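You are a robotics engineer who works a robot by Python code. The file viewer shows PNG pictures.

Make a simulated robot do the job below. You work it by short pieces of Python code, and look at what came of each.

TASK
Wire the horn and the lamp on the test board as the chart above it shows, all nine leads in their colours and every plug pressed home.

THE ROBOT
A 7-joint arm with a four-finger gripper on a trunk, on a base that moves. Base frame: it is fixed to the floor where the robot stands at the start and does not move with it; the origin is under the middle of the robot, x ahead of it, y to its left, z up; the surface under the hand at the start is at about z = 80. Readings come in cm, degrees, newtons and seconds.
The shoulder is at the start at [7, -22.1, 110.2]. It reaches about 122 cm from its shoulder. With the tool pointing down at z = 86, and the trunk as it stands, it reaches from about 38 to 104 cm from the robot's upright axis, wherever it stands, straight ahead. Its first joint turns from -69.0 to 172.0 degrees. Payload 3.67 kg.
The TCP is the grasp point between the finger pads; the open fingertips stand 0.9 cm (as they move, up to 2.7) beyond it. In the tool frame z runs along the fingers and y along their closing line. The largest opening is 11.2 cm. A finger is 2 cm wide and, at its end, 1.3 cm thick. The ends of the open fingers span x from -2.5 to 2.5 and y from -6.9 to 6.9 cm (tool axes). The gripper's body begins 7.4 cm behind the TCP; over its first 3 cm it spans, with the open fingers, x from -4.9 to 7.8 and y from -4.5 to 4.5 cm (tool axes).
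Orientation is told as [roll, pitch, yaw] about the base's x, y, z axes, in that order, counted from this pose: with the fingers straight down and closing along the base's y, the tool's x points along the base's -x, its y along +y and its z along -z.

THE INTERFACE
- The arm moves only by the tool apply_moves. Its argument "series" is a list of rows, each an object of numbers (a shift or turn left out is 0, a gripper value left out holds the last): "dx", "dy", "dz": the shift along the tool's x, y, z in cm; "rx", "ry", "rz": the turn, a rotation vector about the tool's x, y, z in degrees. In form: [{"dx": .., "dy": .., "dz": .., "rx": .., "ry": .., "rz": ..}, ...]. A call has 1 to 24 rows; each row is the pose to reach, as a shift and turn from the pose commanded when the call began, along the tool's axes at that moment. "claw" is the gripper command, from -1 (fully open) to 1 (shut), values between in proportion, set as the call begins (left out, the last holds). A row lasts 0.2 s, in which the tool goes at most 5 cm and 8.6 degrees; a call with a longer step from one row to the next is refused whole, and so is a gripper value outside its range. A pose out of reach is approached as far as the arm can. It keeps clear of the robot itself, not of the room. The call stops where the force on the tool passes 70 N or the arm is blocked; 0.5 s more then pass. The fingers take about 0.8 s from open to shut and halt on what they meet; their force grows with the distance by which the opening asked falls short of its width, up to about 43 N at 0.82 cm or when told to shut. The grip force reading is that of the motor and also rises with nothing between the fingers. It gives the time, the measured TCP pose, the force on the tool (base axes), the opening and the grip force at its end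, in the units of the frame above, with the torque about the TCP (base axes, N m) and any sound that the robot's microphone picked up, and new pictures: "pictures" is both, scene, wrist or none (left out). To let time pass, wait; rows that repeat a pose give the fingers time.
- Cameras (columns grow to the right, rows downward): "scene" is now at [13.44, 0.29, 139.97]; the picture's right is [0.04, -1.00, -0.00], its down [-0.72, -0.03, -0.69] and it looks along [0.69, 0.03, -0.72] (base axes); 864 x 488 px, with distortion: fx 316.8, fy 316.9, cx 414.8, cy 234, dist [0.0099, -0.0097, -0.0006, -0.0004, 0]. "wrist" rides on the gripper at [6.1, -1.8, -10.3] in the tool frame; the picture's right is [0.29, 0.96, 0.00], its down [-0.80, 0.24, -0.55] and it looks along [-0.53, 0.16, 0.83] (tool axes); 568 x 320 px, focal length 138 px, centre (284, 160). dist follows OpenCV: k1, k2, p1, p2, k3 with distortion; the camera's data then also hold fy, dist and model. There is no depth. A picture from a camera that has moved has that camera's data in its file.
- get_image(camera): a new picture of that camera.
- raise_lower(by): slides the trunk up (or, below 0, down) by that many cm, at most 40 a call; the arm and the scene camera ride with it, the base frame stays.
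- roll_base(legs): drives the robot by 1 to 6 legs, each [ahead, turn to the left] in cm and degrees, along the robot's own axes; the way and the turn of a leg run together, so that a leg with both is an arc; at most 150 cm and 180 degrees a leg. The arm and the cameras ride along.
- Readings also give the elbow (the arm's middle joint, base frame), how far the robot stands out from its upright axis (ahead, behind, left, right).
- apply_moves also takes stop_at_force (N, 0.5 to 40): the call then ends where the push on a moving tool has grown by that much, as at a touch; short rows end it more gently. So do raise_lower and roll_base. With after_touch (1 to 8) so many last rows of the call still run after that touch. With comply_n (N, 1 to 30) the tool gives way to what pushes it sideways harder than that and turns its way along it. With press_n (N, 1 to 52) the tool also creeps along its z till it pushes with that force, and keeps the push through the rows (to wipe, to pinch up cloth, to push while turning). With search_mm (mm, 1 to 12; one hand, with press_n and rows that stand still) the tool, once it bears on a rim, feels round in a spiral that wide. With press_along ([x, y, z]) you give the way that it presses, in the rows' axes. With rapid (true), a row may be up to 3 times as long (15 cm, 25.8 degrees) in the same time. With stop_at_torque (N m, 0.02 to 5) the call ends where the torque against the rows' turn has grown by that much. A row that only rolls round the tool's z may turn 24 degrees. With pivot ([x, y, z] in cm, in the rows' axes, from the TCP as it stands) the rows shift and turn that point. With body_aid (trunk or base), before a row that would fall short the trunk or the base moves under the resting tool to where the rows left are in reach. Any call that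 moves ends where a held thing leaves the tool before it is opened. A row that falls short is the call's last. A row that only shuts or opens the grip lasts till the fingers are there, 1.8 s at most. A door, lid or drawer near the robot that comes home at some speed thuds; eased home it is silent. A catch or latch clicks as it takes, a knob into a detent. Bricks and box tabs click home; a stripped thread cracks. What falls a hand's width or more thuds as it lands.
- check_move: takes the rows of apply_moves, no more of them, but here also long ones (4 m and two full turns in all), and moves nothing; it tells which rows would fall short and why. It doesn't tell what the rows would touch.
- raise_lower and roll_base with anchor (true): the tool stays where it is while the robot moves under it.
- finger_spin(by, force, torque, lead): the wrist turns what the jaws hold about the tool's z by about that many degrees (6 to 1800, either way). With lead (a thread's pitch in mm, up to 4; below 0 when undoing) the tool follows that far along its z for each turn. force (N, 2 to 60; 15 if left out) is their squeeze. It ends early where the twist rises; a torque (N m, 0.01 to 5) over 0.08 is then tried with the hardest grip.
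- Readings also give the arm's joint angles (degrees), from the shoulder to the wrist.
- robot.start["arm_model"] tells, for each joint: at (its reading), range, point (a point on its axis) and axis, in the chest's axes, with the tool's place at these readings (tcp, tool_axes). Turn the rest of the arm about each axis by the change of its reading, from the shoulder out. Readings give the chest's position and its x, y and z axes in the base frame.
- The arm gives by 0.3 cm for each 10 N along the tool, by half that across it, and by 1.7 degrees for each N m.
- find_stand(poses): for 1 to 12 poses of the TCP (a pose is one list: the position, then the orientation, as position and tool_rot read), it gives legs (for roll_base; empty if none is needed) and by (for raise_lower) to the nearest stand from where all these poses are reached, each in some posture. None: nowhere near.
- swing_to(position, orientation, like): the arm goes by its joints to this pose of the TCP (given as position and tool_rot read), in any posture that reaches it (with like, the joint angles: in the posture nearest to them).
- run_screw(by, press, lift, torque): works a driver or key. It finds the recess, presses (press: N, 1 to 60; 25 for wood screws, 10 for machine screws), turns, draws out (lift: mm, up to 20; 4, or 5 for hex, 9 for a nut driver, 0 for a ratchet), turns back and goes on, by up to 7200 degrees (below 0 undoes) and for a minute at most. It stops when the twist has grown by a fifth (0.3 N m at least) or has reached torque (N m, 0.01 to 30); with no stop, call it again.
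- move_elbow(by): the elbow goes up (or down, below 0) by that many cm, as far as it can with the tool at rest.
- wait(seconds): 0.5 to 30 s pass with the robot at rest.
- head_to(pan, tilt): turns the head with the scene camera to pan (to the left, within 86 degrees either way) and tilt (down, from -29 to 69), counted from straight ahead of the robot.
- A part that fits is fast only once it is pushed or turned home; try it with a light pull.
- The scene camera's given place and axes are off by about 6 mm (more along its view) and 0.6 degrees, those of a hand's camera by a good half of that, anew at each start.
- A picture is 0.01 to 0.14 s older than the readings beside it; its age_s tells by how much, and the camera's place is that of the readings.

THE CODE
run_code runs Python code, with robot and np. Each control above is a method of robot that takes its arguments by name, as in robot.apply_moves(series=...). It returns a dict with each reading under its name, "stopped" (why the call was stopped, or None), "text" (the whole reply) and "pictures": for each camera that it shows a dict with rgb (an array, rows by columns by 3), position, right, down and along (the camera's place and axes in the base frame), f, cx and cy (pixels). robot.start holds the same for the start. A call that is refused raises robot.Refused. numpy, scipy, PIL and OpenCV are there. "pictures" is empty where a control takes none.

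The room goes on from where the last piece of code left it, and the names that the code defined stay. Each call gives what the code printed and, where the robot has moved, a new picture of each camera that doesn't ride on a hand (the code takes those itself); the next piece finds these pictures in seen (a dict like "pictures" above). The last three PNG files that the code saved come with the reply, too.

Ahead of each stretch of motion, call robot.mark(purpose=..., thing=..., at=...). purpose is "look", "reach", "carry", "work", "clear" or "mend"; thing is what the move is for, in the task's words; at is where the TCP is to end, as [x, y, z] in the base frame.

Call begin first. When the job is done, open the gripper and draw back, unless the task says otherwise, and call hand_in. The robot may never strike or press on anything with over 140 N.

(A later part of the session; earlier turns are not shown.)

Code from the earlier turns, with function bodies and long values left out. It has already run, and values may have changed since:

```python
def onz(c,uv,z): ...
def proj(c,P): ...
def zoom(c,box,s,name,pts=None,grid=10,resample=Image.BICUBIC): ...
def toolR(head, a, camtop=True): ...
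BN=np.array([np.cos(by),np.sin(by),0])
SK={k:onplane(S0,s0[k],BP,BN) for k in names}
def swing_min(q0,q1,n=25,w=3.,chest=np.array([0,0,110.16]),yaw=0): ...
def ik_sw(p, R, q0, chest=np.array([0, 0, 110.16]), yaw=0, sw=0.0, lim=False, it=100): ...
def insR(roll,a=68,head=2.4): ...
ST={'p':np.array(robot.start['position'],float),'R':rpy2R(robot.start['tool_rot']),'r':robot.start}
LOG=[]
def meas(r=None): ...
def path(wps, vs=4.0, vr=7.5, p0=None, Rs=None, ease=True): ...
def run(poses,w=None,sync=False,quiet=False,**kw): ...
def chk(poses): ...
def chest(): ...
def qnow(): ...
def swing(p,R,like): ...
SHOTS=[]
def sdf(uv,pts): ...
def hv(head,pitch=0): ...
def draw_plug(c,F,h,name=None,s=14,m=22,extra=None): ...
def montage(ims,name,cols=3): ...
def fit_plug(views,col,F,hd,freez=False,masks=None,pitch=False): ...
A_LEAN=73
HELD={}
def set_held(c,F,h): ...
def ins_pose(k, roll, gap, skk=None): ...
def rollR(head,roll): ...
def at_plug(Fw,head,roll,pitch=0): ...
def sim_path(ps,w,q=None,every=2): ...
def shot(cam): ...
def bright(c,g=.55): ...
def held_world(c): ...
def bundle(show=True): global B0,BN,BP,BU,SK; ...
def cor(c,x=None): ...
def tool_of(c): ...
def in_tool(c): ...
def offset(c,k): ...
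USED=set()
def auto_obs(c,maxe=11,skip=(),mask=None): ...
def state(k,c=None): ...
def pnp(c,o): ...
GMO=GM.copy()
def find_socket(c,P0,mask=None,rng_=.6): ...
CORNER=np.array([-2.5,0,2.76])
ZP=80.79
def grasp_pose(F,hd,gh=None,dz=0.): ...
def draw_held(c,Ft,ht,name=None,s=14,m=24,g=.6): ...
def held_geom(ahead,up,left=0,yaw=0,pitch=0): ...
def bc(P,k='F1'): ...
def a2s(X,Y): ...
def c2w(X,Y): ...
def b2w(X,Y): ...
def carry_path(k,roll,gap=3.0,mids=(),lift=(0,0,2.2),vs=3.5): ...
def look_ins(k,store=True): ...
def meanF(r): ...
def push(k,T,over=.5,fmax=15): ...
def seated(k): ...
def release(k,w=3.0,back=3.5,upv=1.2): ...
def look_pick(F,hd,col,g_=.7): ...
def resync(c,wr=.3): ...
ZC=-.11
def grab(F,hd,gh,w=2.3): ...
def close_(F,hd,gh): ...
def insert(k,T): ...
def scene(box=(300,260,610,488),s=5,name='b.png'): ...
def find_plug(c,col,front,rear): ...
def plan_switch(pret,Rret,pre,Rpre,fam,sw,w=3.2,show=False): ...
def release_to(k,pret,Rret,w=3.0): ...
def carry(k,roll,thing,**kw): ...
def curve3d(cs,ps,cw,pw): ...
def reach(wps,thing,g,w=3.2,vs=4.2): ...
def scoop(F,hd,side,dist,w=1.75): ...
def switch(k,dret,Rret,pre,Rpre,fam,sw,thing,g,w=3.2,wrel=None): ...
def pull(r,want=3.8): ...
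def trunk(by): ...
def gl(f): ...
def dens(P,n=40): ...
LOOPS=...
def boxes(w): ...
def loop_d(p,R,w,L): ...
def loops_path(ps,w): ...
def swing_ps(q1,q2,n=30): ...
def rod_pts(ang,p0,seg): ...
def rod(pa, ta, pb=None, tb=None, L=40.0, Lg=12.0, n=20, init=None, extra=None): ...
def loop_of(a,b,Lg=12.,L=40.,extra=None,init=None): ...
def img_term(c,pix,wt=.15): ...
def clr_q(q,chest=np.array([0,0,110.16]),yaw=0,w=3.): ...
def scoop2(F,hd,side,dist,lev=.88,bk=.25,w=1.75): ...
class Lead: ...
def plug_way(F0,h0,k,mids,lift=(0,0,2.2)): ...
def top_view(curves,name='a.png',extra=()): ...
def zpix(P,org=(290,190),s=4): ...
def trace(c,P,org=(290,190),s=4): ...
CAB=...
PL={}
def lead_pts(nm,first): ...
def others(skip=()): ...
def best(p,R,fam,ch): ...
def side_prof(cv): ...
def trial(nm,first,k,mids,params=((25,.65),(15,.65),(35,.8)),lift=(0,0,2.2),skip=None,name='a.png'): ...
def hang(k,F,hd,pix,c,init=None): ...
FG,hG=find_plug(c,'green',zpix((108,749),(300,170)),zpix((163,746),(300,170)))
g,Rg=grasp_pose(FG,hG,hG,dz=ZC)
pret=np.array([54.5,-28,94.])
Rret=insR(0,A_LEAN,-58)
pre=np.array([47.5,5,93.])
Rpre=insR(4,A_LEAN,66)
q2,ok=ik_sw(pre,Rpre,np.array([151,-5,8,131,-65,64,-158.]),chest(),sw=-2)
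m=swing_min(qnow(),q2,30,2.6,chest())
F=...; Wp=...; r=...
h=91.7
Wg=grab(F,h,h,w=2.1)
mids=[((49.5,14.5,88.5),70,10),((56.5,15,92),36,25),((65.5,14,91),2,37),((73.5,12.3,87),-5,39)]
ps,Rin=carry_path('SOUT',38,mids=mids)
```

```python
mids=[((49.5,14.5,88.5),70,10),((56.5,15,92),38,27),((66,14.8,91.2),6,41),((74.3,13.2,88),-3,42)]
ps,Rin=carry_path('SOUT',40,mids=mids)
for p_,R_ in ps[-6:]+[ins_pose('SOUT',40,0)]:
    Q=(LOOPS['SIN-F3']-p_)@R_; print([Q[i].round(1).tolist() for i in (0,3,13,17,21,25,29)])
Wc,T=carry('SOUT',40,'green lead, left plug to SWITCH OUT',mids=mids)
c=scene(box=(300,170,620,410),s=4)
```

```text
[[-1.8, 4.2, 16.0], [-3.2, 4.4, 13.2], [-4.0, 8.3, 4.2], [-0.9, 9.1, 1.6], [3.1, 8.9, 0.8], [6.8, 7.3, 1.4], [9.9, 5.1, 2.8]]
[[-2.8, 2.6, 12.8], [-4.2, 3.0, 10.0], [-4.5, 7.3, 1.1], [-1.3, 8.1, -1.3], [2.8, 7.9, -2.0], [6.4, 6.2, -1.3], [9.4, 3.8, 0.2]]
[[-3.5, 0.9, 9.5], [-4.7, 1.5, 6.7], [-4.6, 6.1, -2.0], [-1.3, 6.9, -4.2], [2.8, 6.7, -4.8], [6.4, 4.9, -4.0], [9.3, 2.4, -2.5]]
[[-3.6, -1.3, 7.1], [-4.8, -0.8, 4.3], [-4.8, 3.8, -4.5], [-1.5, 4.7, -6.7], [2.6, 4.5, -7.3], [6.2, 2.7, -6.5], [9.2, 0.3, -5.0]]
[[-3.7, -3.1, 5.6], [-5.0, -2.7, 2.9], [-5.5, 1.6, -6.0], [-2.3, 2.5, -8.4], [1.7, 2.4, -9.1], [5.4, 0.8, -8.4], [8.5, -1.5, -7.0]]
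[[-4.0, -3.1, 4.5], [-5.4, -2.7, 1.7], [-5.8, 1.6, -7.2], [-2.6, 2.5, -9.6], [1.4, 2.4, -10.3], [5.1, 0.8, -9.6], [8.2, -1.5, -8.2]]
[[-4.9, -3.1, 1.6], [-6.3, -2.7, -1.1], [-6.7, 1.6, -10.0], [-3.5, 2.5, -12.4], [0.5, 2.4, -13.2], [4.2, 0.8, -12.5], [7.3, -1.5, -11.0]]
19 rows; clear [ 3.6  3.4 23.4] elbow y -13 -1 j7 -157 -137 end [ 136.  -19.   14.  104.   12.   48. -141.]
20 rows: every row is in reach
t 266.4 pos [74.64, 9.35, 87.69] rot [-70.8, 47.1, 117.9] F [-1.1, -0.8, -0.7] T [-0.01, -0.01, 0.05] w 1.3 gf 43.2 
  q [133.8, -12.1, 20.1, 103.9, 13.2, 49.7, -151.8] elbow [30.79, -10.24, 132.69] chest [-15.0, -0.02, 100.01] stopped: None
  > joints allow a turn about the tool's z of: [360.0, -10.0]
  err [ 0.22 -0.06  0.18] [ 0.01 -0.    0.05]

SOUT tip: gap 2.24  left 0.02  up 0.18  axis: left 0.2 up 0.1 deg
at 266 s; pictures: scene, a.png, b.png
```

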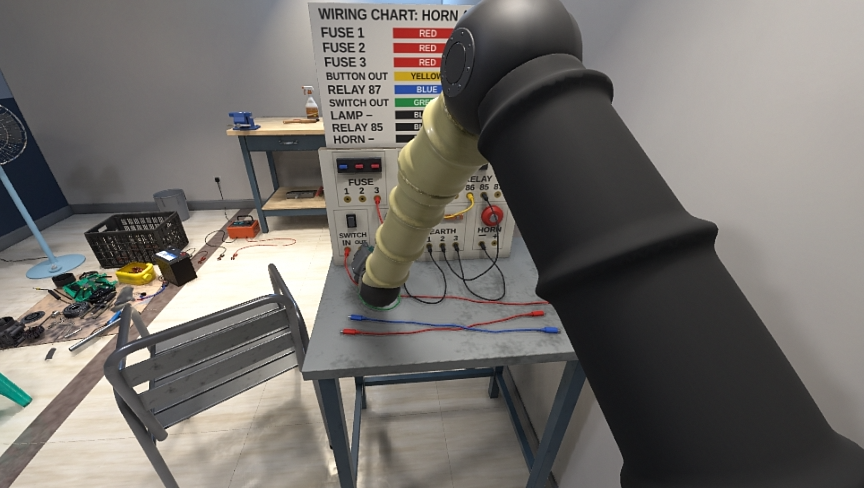

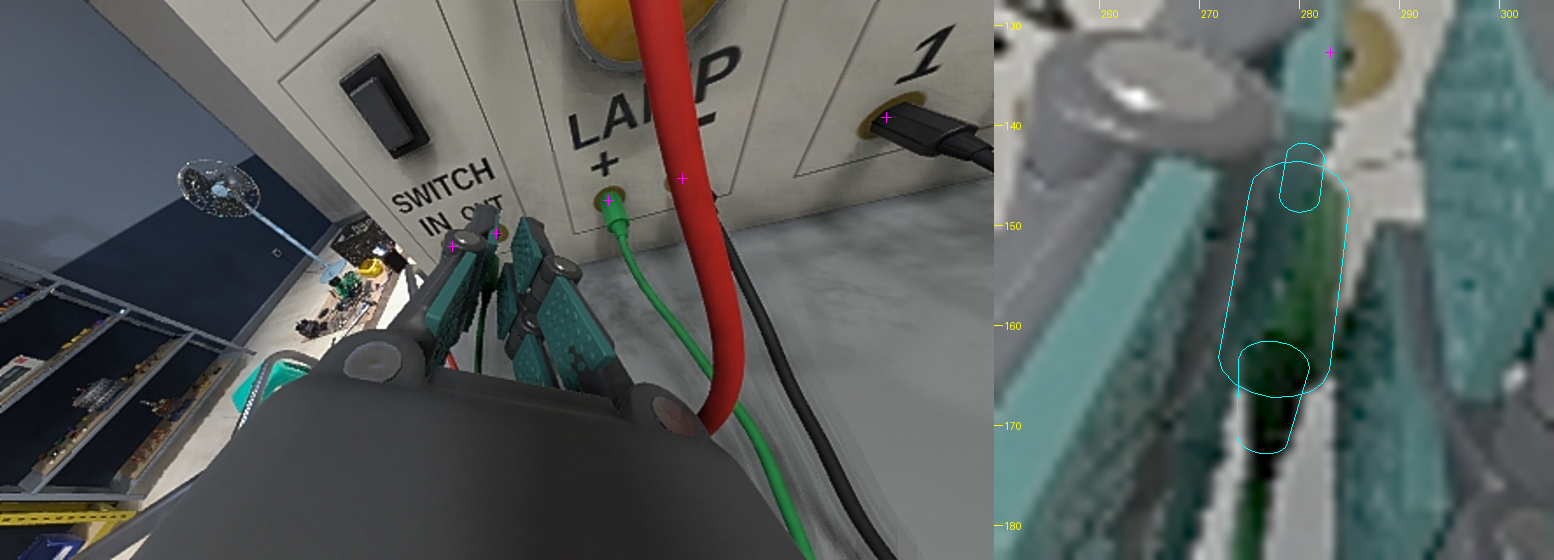

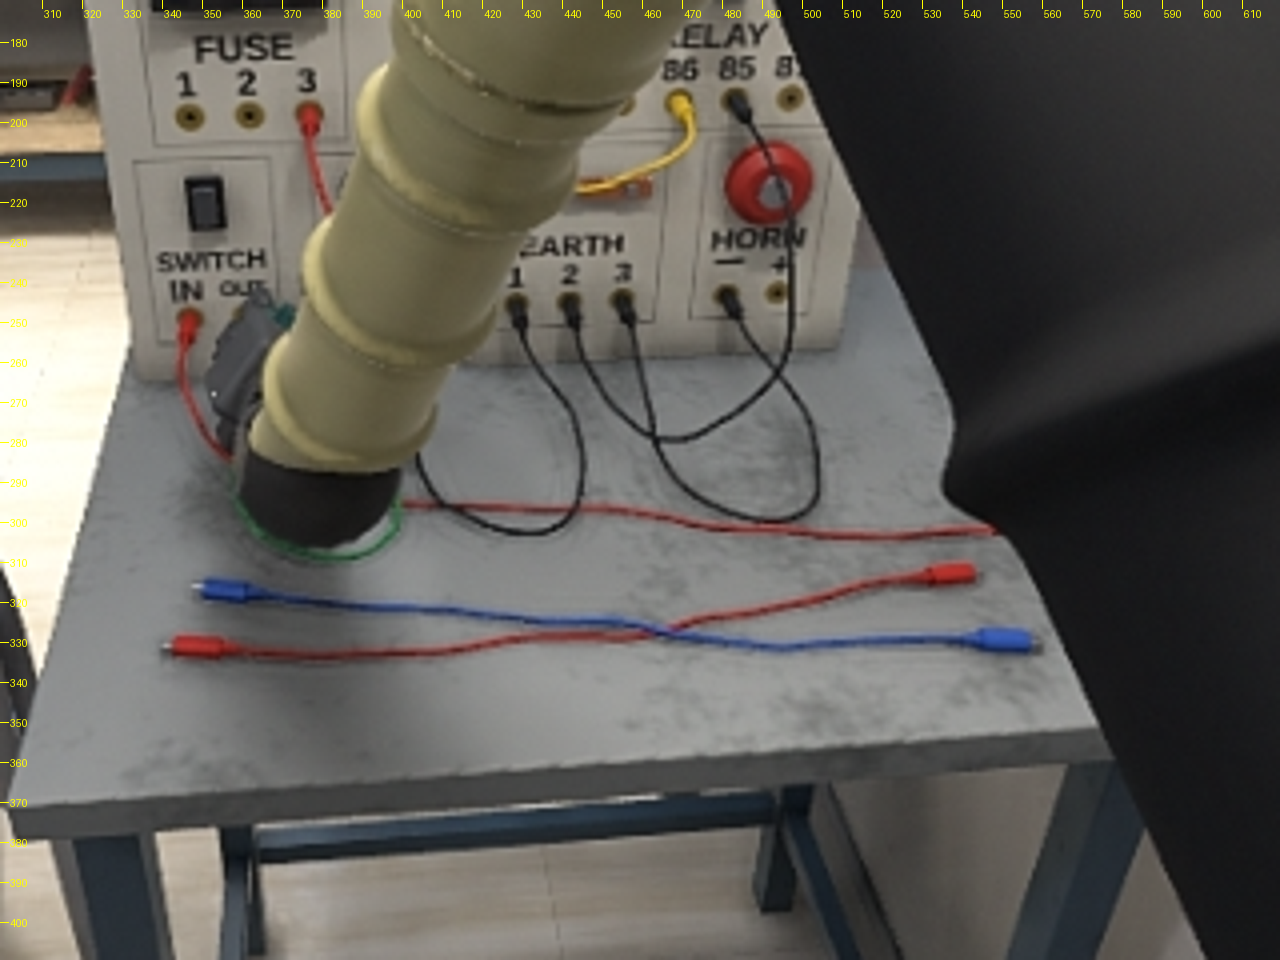

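```python
up_=ST['R'][:,0]-BN*(ST['R'][:,0]@BN); up_/=np.linalg.norm(up_)
ok=insert('SOUT',T+.06*up_)
c=scene(box=(300,170,620,410),s=4)
```

```text
t 268.9 pos [76.47, 9.41, 87.44] rot [-70.0, 47.0, 118.9] F [-4.6, -2.1, 1.0] T [-0.03, 0.04, 0.01] w 1.3 gf 43.5 
  q [132.4, -12.0, 19.4, 100.9, 12.5, 47.4, -151.9] elbow [31.61, -10.4, 131.49] chest [-15.03, -0.01, 100.1] stopped: stopped in row 10: the force on the tool changed by as much as was asked; the commanded pose now lies on the row's line, as far along as the tool got
  > joints allow a turn about the tool's z of: [360.0, -10.0]
  > stopped in row 10: the force on the tool changed by as much as was asked; the commanded pose now lies on the row's line, as far along as the tool got
  err [-1.38 -0.16  0.15] [-0.17  0.52  0.46]

SOUT tip: gap 0.30  left 0.06  up -0.17  axis: left 0.4 up -0.5 deg
socket from finger corner: ahead,left,up [2.76 0.08 0.78]
NOT SEATED
at 269 s; pictures: scene, a.png, b.png
```

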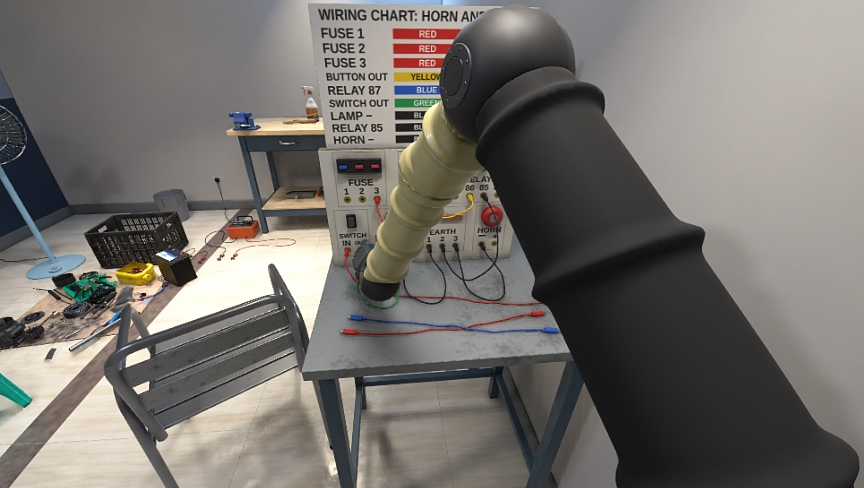

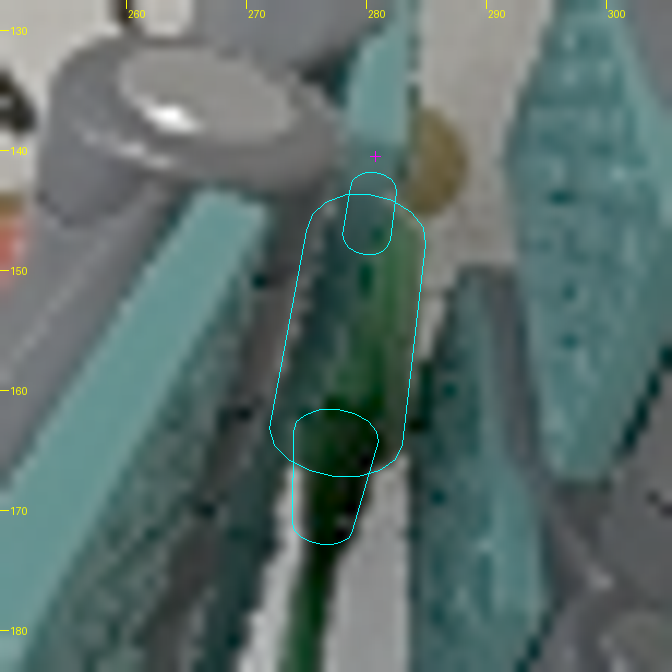

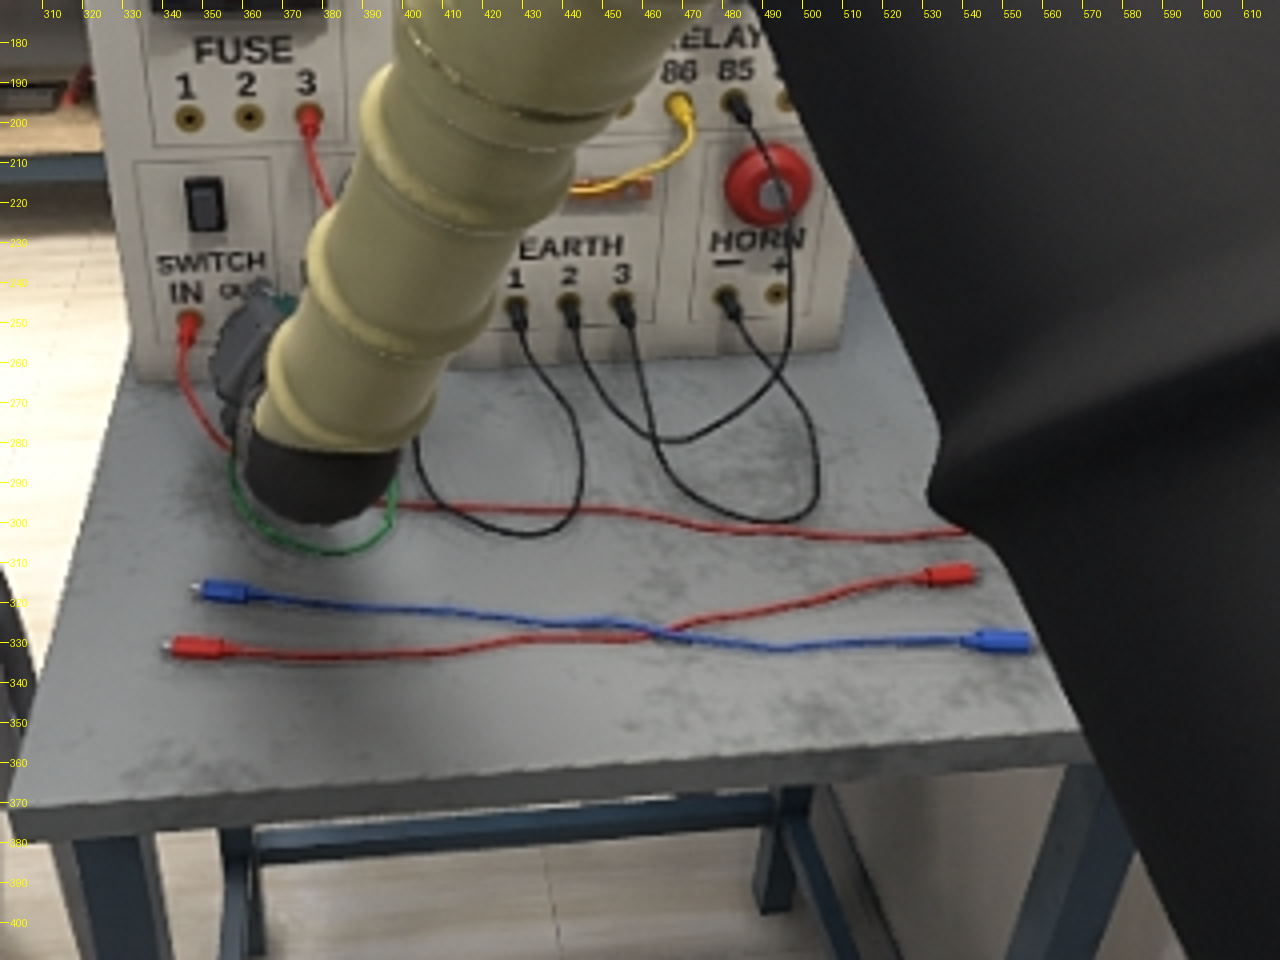

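```python
Wn=shot('wrist')
ws=[s_ for s_ in SHOTS if s_['cam']=='wrist']
def crop(c_,gm=.45,box=(268,124,296,176),s=14): return zoom(bright(in_tool(c_),gm),box,s,None)
print(len(ws))
montage([crop(Wg,.7),crop(Wc),crop(Wn)],'a.png',3)
for r_ in LOG[-3:]: print(r_['position'],r_['contact_force'],r_['gripper_width'])
for c_ in (Wc,Wn):
    a_,b_=tool_of(c_); print(a_.round(2),(toolR(0,A_LEAN)@(b_.T@(SK['SOUT']-a_)-CORNER)).round(2),proj(cor(c_),SK['SOUT']).round(1))
print(SK['SOUT'],ST['p'],meas()[0])
```

```text
72
[46.36, 11.24, 83.39] [0.6, 0.6, 0.6] 1.3
[74.64, 9.35, 87.69] [-1.1, -0.8, -0.7] 1.3
[76.47, 9.41, 87.44] [-4.6, -2.1, 1.0] 1.3
[74.48  9.41 87.68] [ 4.7  -0.12  0.49] [[283.1 132.8]]
[76.44  9.52 87.38] [2.76 0.08 0.78] [[280.8 140.5]]
[81.01 11.37 85.54] [76.45  9.49 87.4 ] [76.47  9.41 87.44]
at 269 s; pictures: a.png
```

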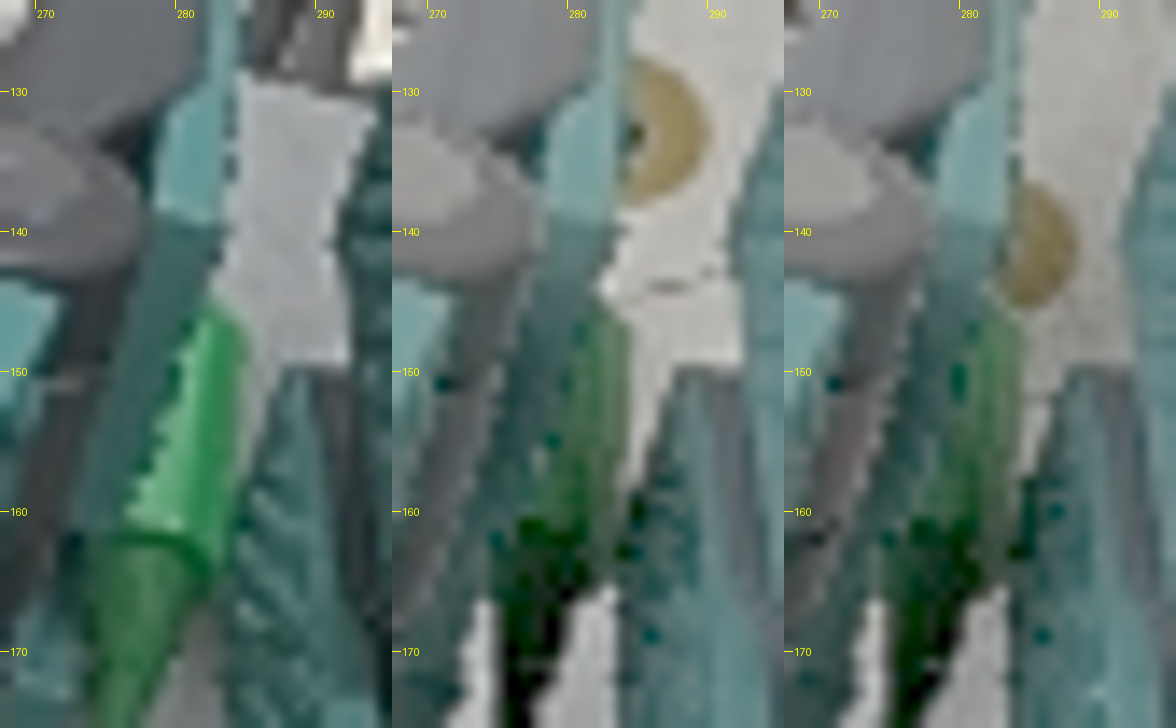

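```python
HELD['F'],HELD['h']=held_geom(1.9,.47,.03)
Rq=ST['R']; up_=Rq[:,0]-BN*(Rq[:,0]@BN); up_/=np.linalg.norm(up_); pc=ST['p'].copy(); sh=up_*.31+np.cross(up_,BN)*.02
ps=[(pc-BN*.4+sh*.2,Rq),(pc-BN*.5+sh*1.15,Rq),(pc-BN*.35+sh,Rq)]+[(pc+sh+BN*d,Rq) for d in (-.15,.05,.25,.47,.7,.92,1.12,1.3,1.3)]
robot.mark(purpose='mend',thing='plug into SWITCH OUT',at=(pc+sh+BN*.8).tolist())
r=run(ps,stop_at_force=15)
ok='snap' in r['text']
if ok: r=pull(r); ok=meanF(r)@BN>1.8
Wn=seated('SOUT'); resync(Wn); print(ok)
if ok: USED.add('SOUT')
crop(Wn).save('a.png')
```

```text
t 271.4 pos [77.32, 9.38, 87.76] rot [-70.1, 47.1, 118.8] F [-12.0, 0.0, -0.7] T [-0.01, 0.28, 0.22] w 1.3 gf 42.5 
  q [132.1, -12.3, 18.7, 99.6, 12.4, 46.4, -151.5] elbow [31.69, -9.73, 131.36] chest [-15.06, -0.03, 100.07] stopped: None
  > joints allow a turn about the tool's z of: [360.0, -10.0]
  > heard: snap
  err [-0.44  0.02  0.11] [-0.05 -0.11 -0.03]
pull N 2.7 [] None

SOUT tip: gap -0.76  left -0.02  up -0.07  axis: left -0.1 up 0.2 deg
socket from finger corner: ahead,left,up [1.84 0.09 0.51]
True
at 272 s; pictures: scene, a.png
```

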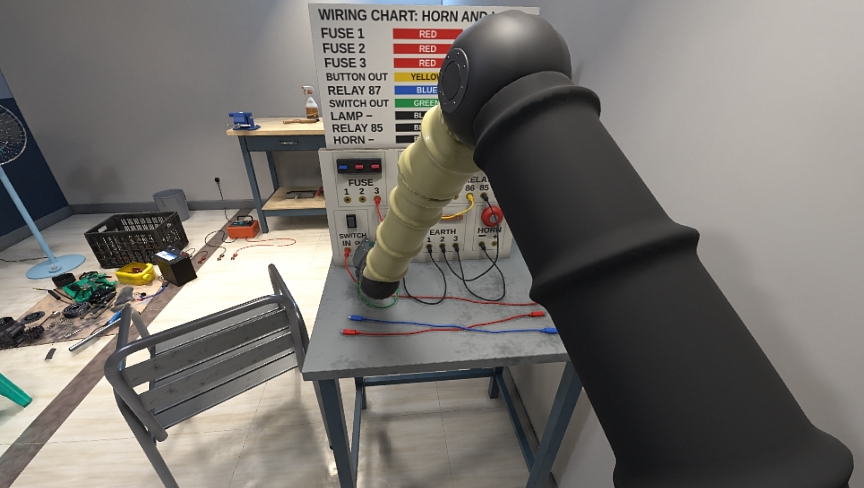

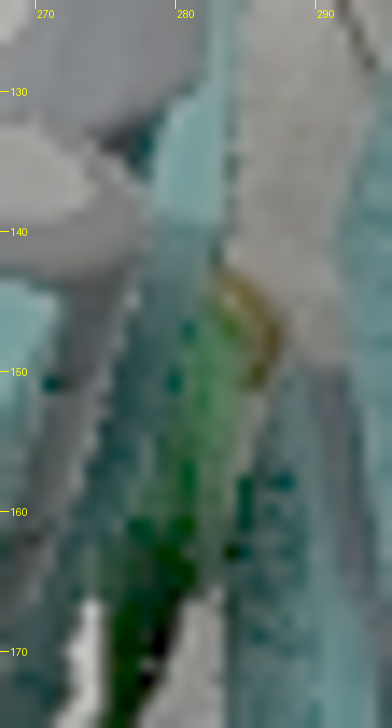

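```python
c=scene(box=(300,170,620,410),s=4)
cs=[s_ for s_ in SHOTS if s_['cam']=='scene']
o_=(300,170)
PL['blueL']=find_plug(c,'blue',zpix((203,588),o_),zpix((247,591),o_))
PL['redCL']=find_plug(c,'red',zpix((173,647),o_),zpix((222,648),o_))
CAB.pop('green')
CAB['blue']=trace(c,[(310,601),(400,609),(480,617),(550,624),(610,623),(680,638),(770,649),(850,642),(920,639)],o_)
CAB['redC']=trace(c,[(290,656),(370,655),(450,651),(520,639),(600,637),(660,633),(720,617),(800,600),(870,583)],o_)
CAB['redB']=trace(c,[(420,504),(500,508),(600,510),(700,523),(800,533),(880,538),(950,534)],o_)
PL['redBR']=(np.array([61.,-40.4,ZP]),-85.); PL['redBL']=(onz(cor(c),zpix((305,498),o_),ZP),88.)
LOOPS['SOUT-L+']=dens(loop_of('SOUT','L+',9.5,40.2))
mB=[((56.5,8,87),65,3),((56,-4,91),40,8),((58,-18,91),15,12),((63,-28,88.5),4,15),((72,-29,86.3),2,15)]
ps_,cv=trial('blue','L','H+',mB,params=((25,.65),(18,.65),(25,.5),(35,.8)))
```

```text
blue [57.77 11.81 80.79] 78.6
red [53.27 12.81 80.79] 81.2
25 0.65 (array([ 51.9, -36.7,  80.8]), -79, 1) [(5.8, 0.1, 0.4), (8.0, 0.4, 0.3), (10.1, 1.1, 0.2), (12.0, 2.3, 0.2), (13.4, 4.0, 0.2), (14.3, 6.0, 0.2), (14.5, 8.2, 0.2)]
18 0.65 (array([ 51.6, -37.3,  80.8]), -81, 2) [(5.8, 0.0, 0.4), (8.0, 0.3, 0.3), (10.1, 0.9, 0.2), (12.1, 2.0, 0.2), (13.6, 3.6, 0.2), (14.7, 5.6, 0.2), (15.1, 7.8, 0.2)]
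25 0.5 (array([ 51.7, -37.9,  80.8]), -81, 1) [(5.8, 0.0, 0.4), (8.0, 0.3, 0.3), (10.1, 1.0, 0.2), (12.1, 2.1, 0.2), (13.7, 3.6, 0.2), (14.7, 5.6, 0.2), (15.2, 7.8, 0.2)]
35 0.8 (array([ 52.2, -35.8,  80.8]), -75, 1) [(5.8, 0.1, 0.4), (8.0, 0.5, 0.3), (10.0, 1.4, 0.2), (11.8, 2.7, 0.2), (13.0, 4.6, 0.2), (13.6, 6.7, 0.2), (13.5, 9.0, 0.2)]
at 272 s; pictures: b.png, c.png, a.png
```

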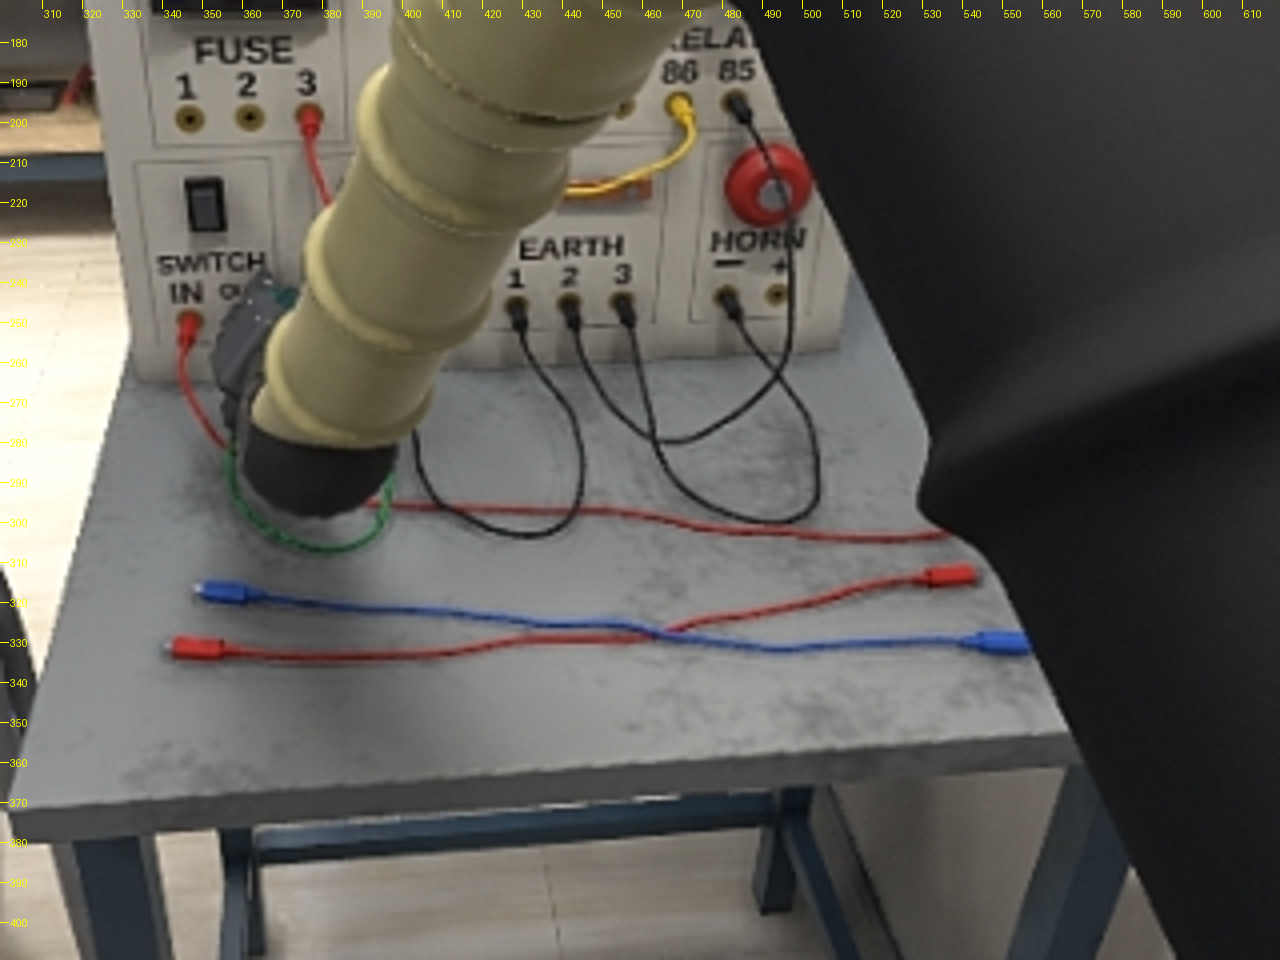

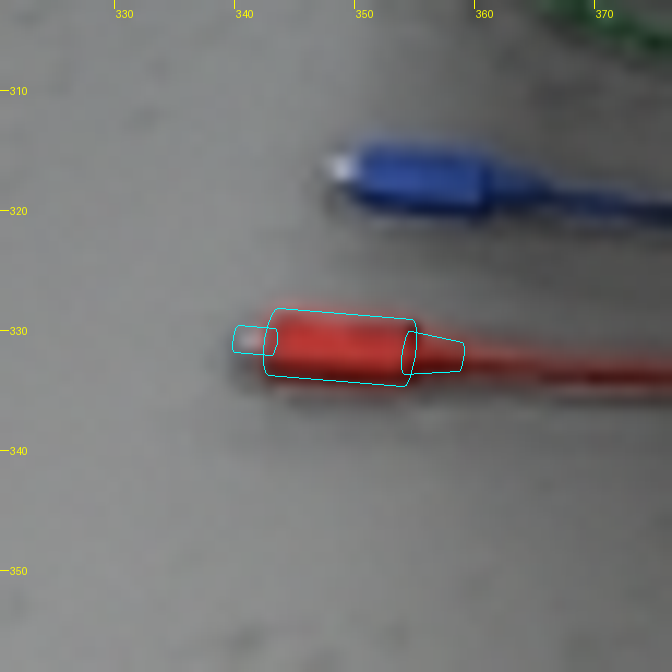

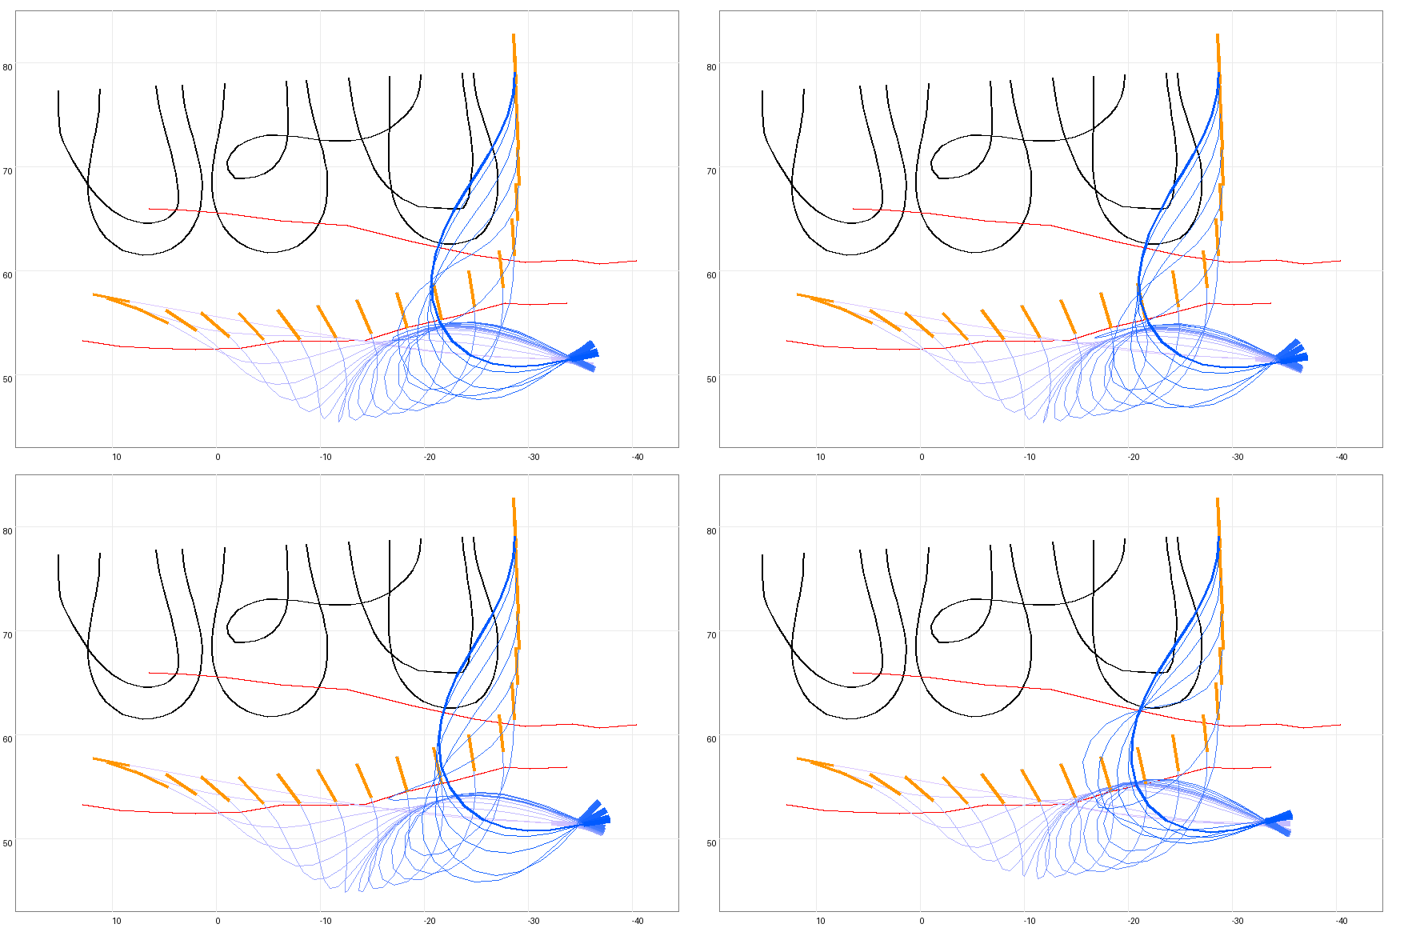

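```python
FB,hB=PL['blueL']; hB=78.2; g,Rg=grasp_pose(FB,hB,hB,dz=ZC)
pa_=ST['p'].copy(); Ra=ST['R']
wps=[(pa_-BN*2.4+Ra[:,0]*.8,Ra),(np.array([69.,10.8,90.2]),insR(41,A_LEAN,2)),(np.array([59.5,10.8,91.5]),insR(33,A_LEAN,18)),(g+[-.3,.3,5.6],insR(10,A_LEAN,58)),(g+[0,0,1.7],Rg)]
ps=[(pa_,Ra)]+path(wps,vs=3.9); q=sim_path(ps+[(g,Rg)],2.4,every=3)
for k in ('SIN-F3','SOUT-L+','yel','E2-R85'): print(k,[float(round(loop_d(p_,R_,2.4,LOOPS[k]),1)) for p_,R_ in ps])
ck=chk(ps+[(g,Rg)])
```

```text
0 [77.3  9.4 87.6] [ 132.  -12.   19.  100.   12.   46. -152.] True grip [ 3.3  0.5 53.6] arm [ 7.6 17.3 23.3] elb [ 32. -10. 131.]
3 [68.6 10.8 90.3] [ 140.  -13.   23.  111.   16.   53. -151.] True grip [ 6.1  7.6 54.9] arm [10.  26.1 23.3] elb [ 27.  -9. 136.]
6 [59.2 10.8 91.5] [ 145.   -9.   24.  124.   -4.   55. -152.] True grip [ 7.3 16.6 52.8] arm [11.6 33.  23.3] elb [ 24. -13. 140.]
9 [57.3  9.7 90.7] [ 143.   -4.   19.  124.  -30.   55. -156.] True grip [ 6.7 18.1 49.9] arm [10.7 31.9 23.3] elb [ 25. -17. 140.]
12 [56.7  8.5 88.9] [ 141.   -1.   14.  120.  -57.   54. -156.] True grip [ 5.2 19.2 47.4] arm [10.1 28.9 23.3] elb [ 27. -20. 138.]
15 [56.9  8.2 85.5] [ 135.   -1.   11.  113.  -78.   60. -157.] True grip [ 2.1 19.1 46.8] arm [ 6.7 24.7 23.3] elb [ 31. -21. 134.]
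17 [57.   8.2 83.3] [ 133.   -1.   10.  111.  -80.   61. -159.] True grip [-0.1 19.4 46.8] arm [ 4.6 24.3 23.3] elb [ 32. -21. 133.]
SIN-F3 [0.0, 0.0, 0.0, 1.0, 1.7, 3.8, 4.9, 5.2, 5.3, 5.3, 5.3, 5.2, 5.0, 4.5, 4.1, 3.7, 3.6]
SOUT-L+ [0.0, 0.4, 1.1, 2.4, 4.3, 5.9, 6.6, 6.8, 6.8, 6.6, 6.2, 5.8, 5.3, 4.6, 3.5, 2.6, 2.3]
yel [2.4, 2.3, 4.9, 7.8, 9.3, 10.7, 11.5, 11.7, 11.7, 11.7, 11.7, 11.3, 10.8, 10.3, 10.0, 9.7, 9.5]
E2-R85 [15.9, 16.1, 18.6, 20.7, 22.0, 23.6, 24.4, 24.5, 24.1, 23.4, 22.2, 20.6, 18.9, 16.8, 14.3, 12.0, 10.9]
18 rows: every row is in reach
at 272 s; pictures: scene
```

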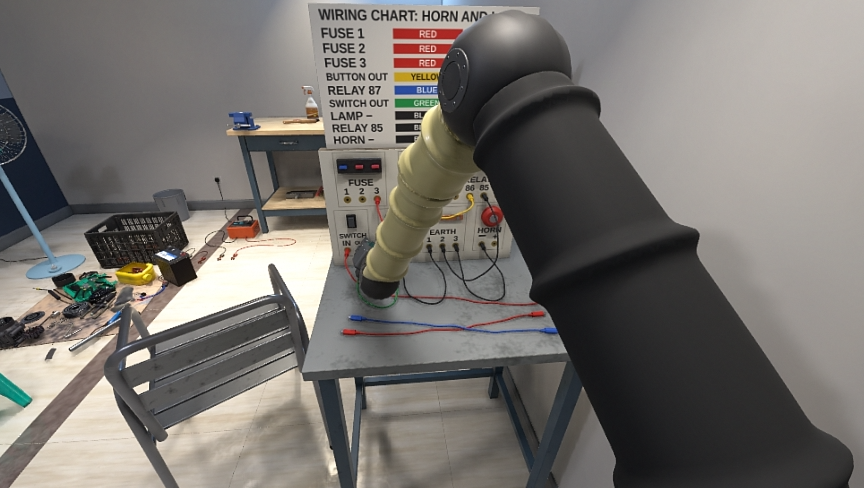

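```python
zoom(Wn,(0,0,568,320),2,'a.png',grid=0); zoom(c,(330,190,430,320),8,'b.png',grid=0)
```

```text
at 272 s; pictures: a.png, b.png
```

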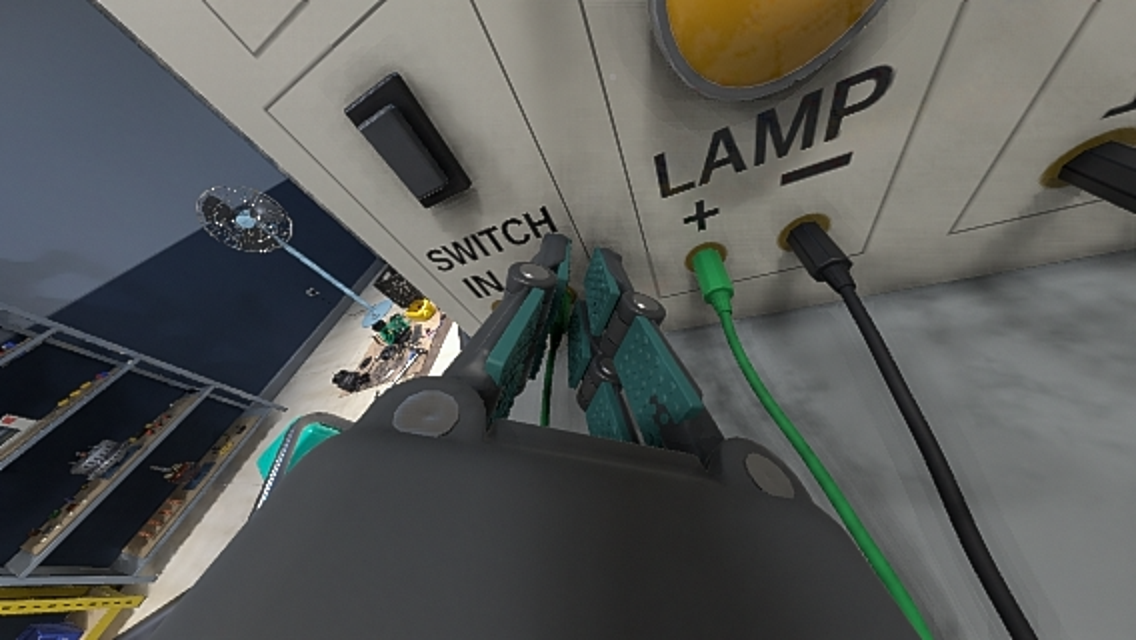

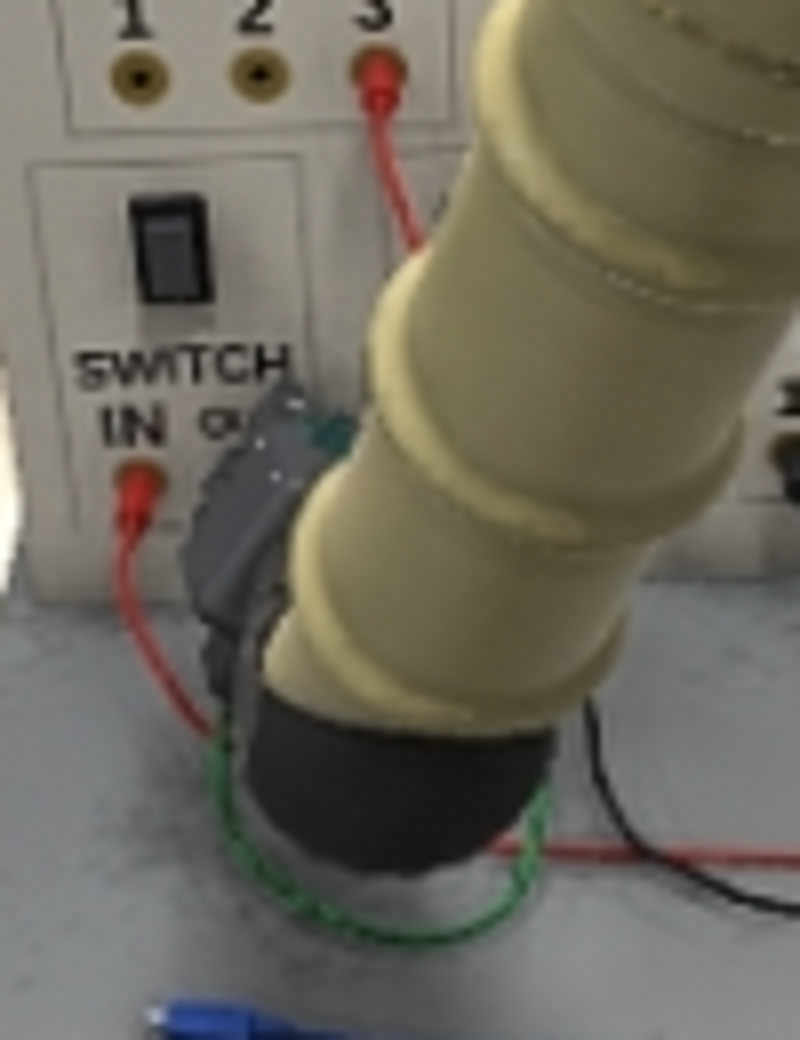

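```python
robot.mark(purpose='clear',thing='plug in SWITCH OUT',at=ps[2][0].tolist())
r=run(ps[:1],w=2.4,quiet=True)
r=run(ps[1:3],stop_at_force=3.5)
Wm2=shot('wrist'); zoom(Wm2,(0,0,568,320),1.6,'c.png',grid=0)
if not r['stopped']:
    robot.mark(purpose='reach',thing='blue lead, left plug',at=g.tolist())
    r=run(ps[3:])
    Wp,F,h=look_pick(FB,hB,'blue')
    c=scene(box=(300,170,620,410),s=4)
```

```text
t 276.0 pos [71.83, 9.87, 89.18] rot [-71.3, 46.8, 117.3] F [-0.1, -0.9, 0.9] T [0.03, 0.01, 0.0] w 2.35 gf 0.0 
  q [136.9, -13.0, 21.1, 107.6, 15.0, 51.1, -150.9] elbow [28.59, -9.37, 134.37] chest [-15.21, -0.06, 100.04] stopped: None
  > joints allow a turn about the tool's z of: [360.0, 0.0]
  err [-0.19  0.01 -0.11] [-0.   -0.44 -0.2 ]
t 279.1 pos [56.97, 8.29, 84.74] rot [1.4, 73.0, -101.0] F [0.3, 0.4, 0.6] T [-0.01, 0.0, -0.02] w 2.35 gf 0.1 
  q [135.3, -7.1, 6.1, 112.3, -76.1, 66.8, -157.3] elbow [30.63, -15.18, 134.38] chest [-14.95, 0.0, 100.02] stopped: None
  > joints allow a turn about the tool's z of: [330.0, -10.0]
  err [-0.04  0.11 -0.25] [-0.08 -0.4  -0.54]

plug [58.5  12.09 80.79] 63.4 moved [ 0.73  0.28 -0.  ]
tool-cmd [-0.11  0.2  -0.19] read-cmd [-0.04  0.11 -0.25]
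at 279 s; pictures: scene, c.png, a.png, b.png
```

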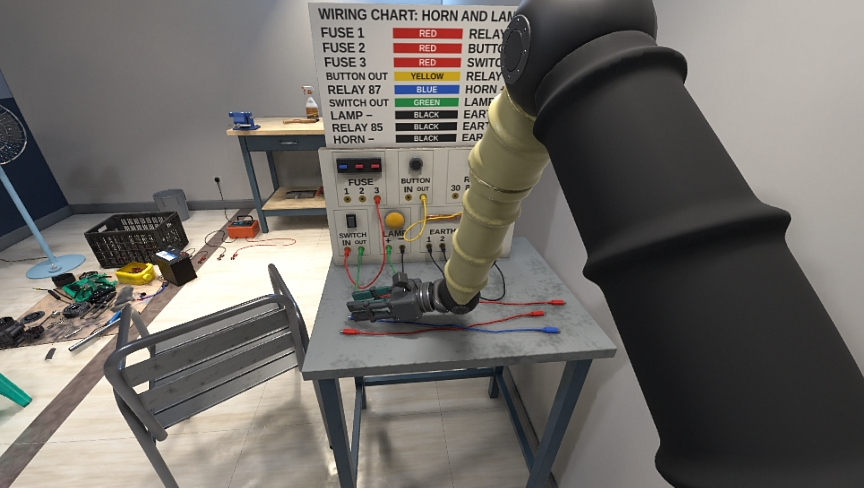

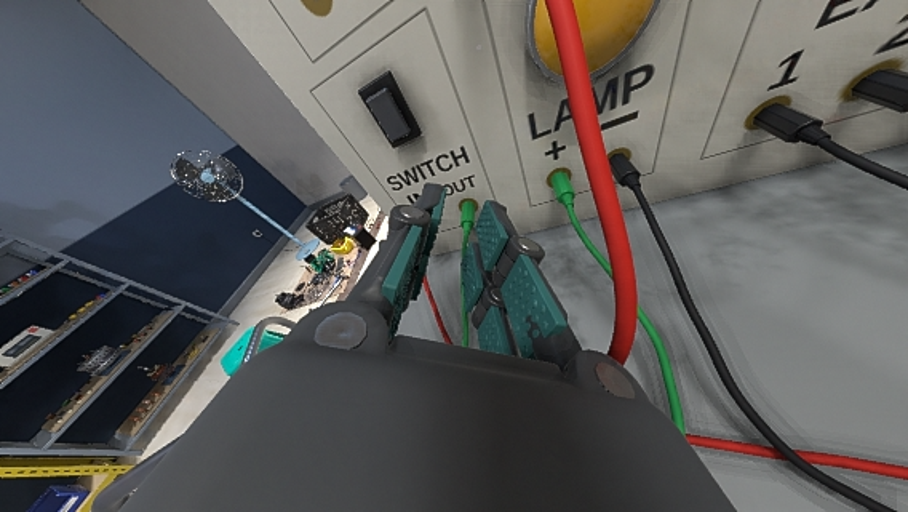

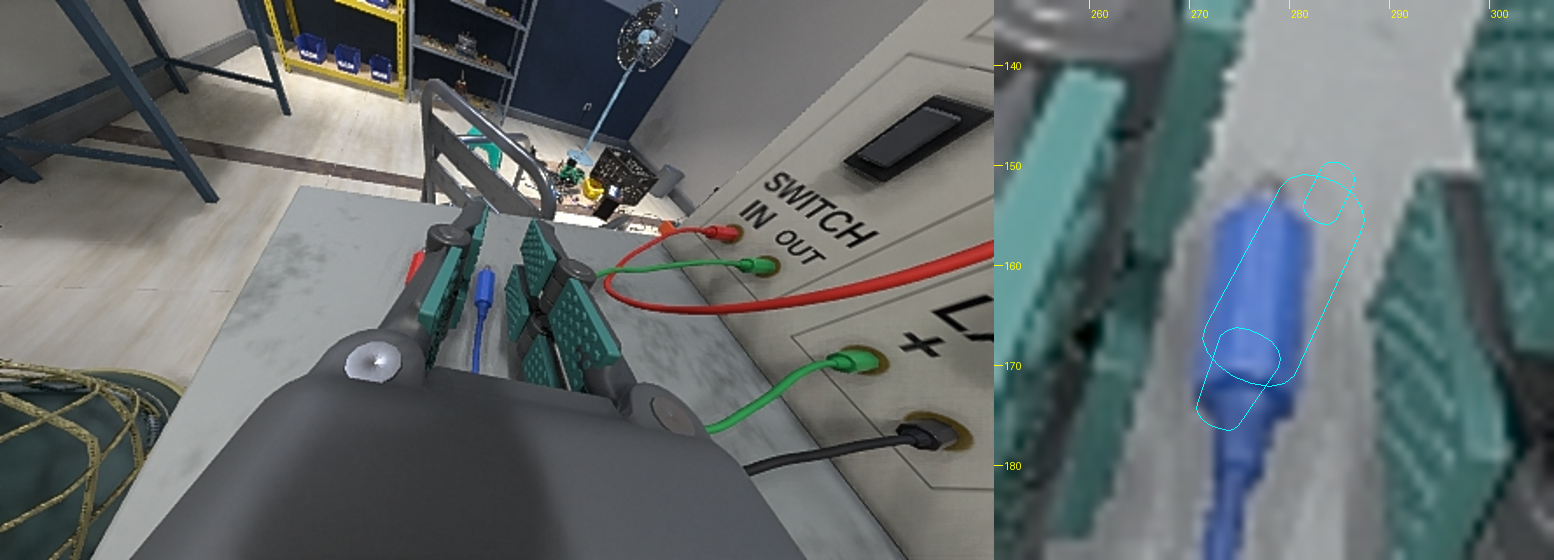

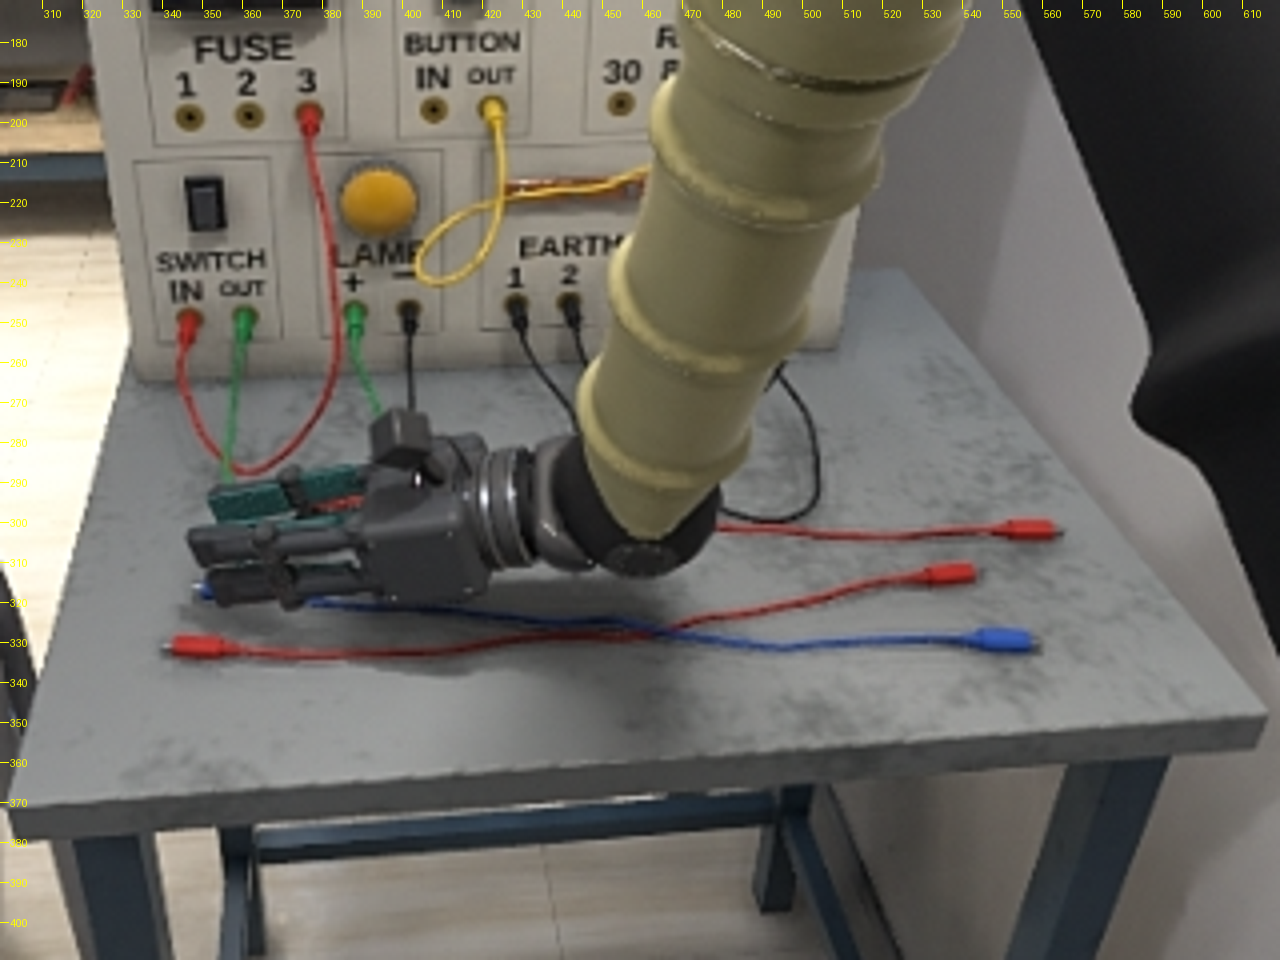

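```python
F,h=fit_plug([Wp],'blue',FB,hB); print(F,h,FB,hB)
draw_plug(bright(Wp,.7),F,hv(h),'a.png',s=14,m=26)
```

```text
[57.72 11.75 80.79] 79.48480888330602 [57.77 11.81 80.79] 78.2
at 279 s; pictures: a.png
```

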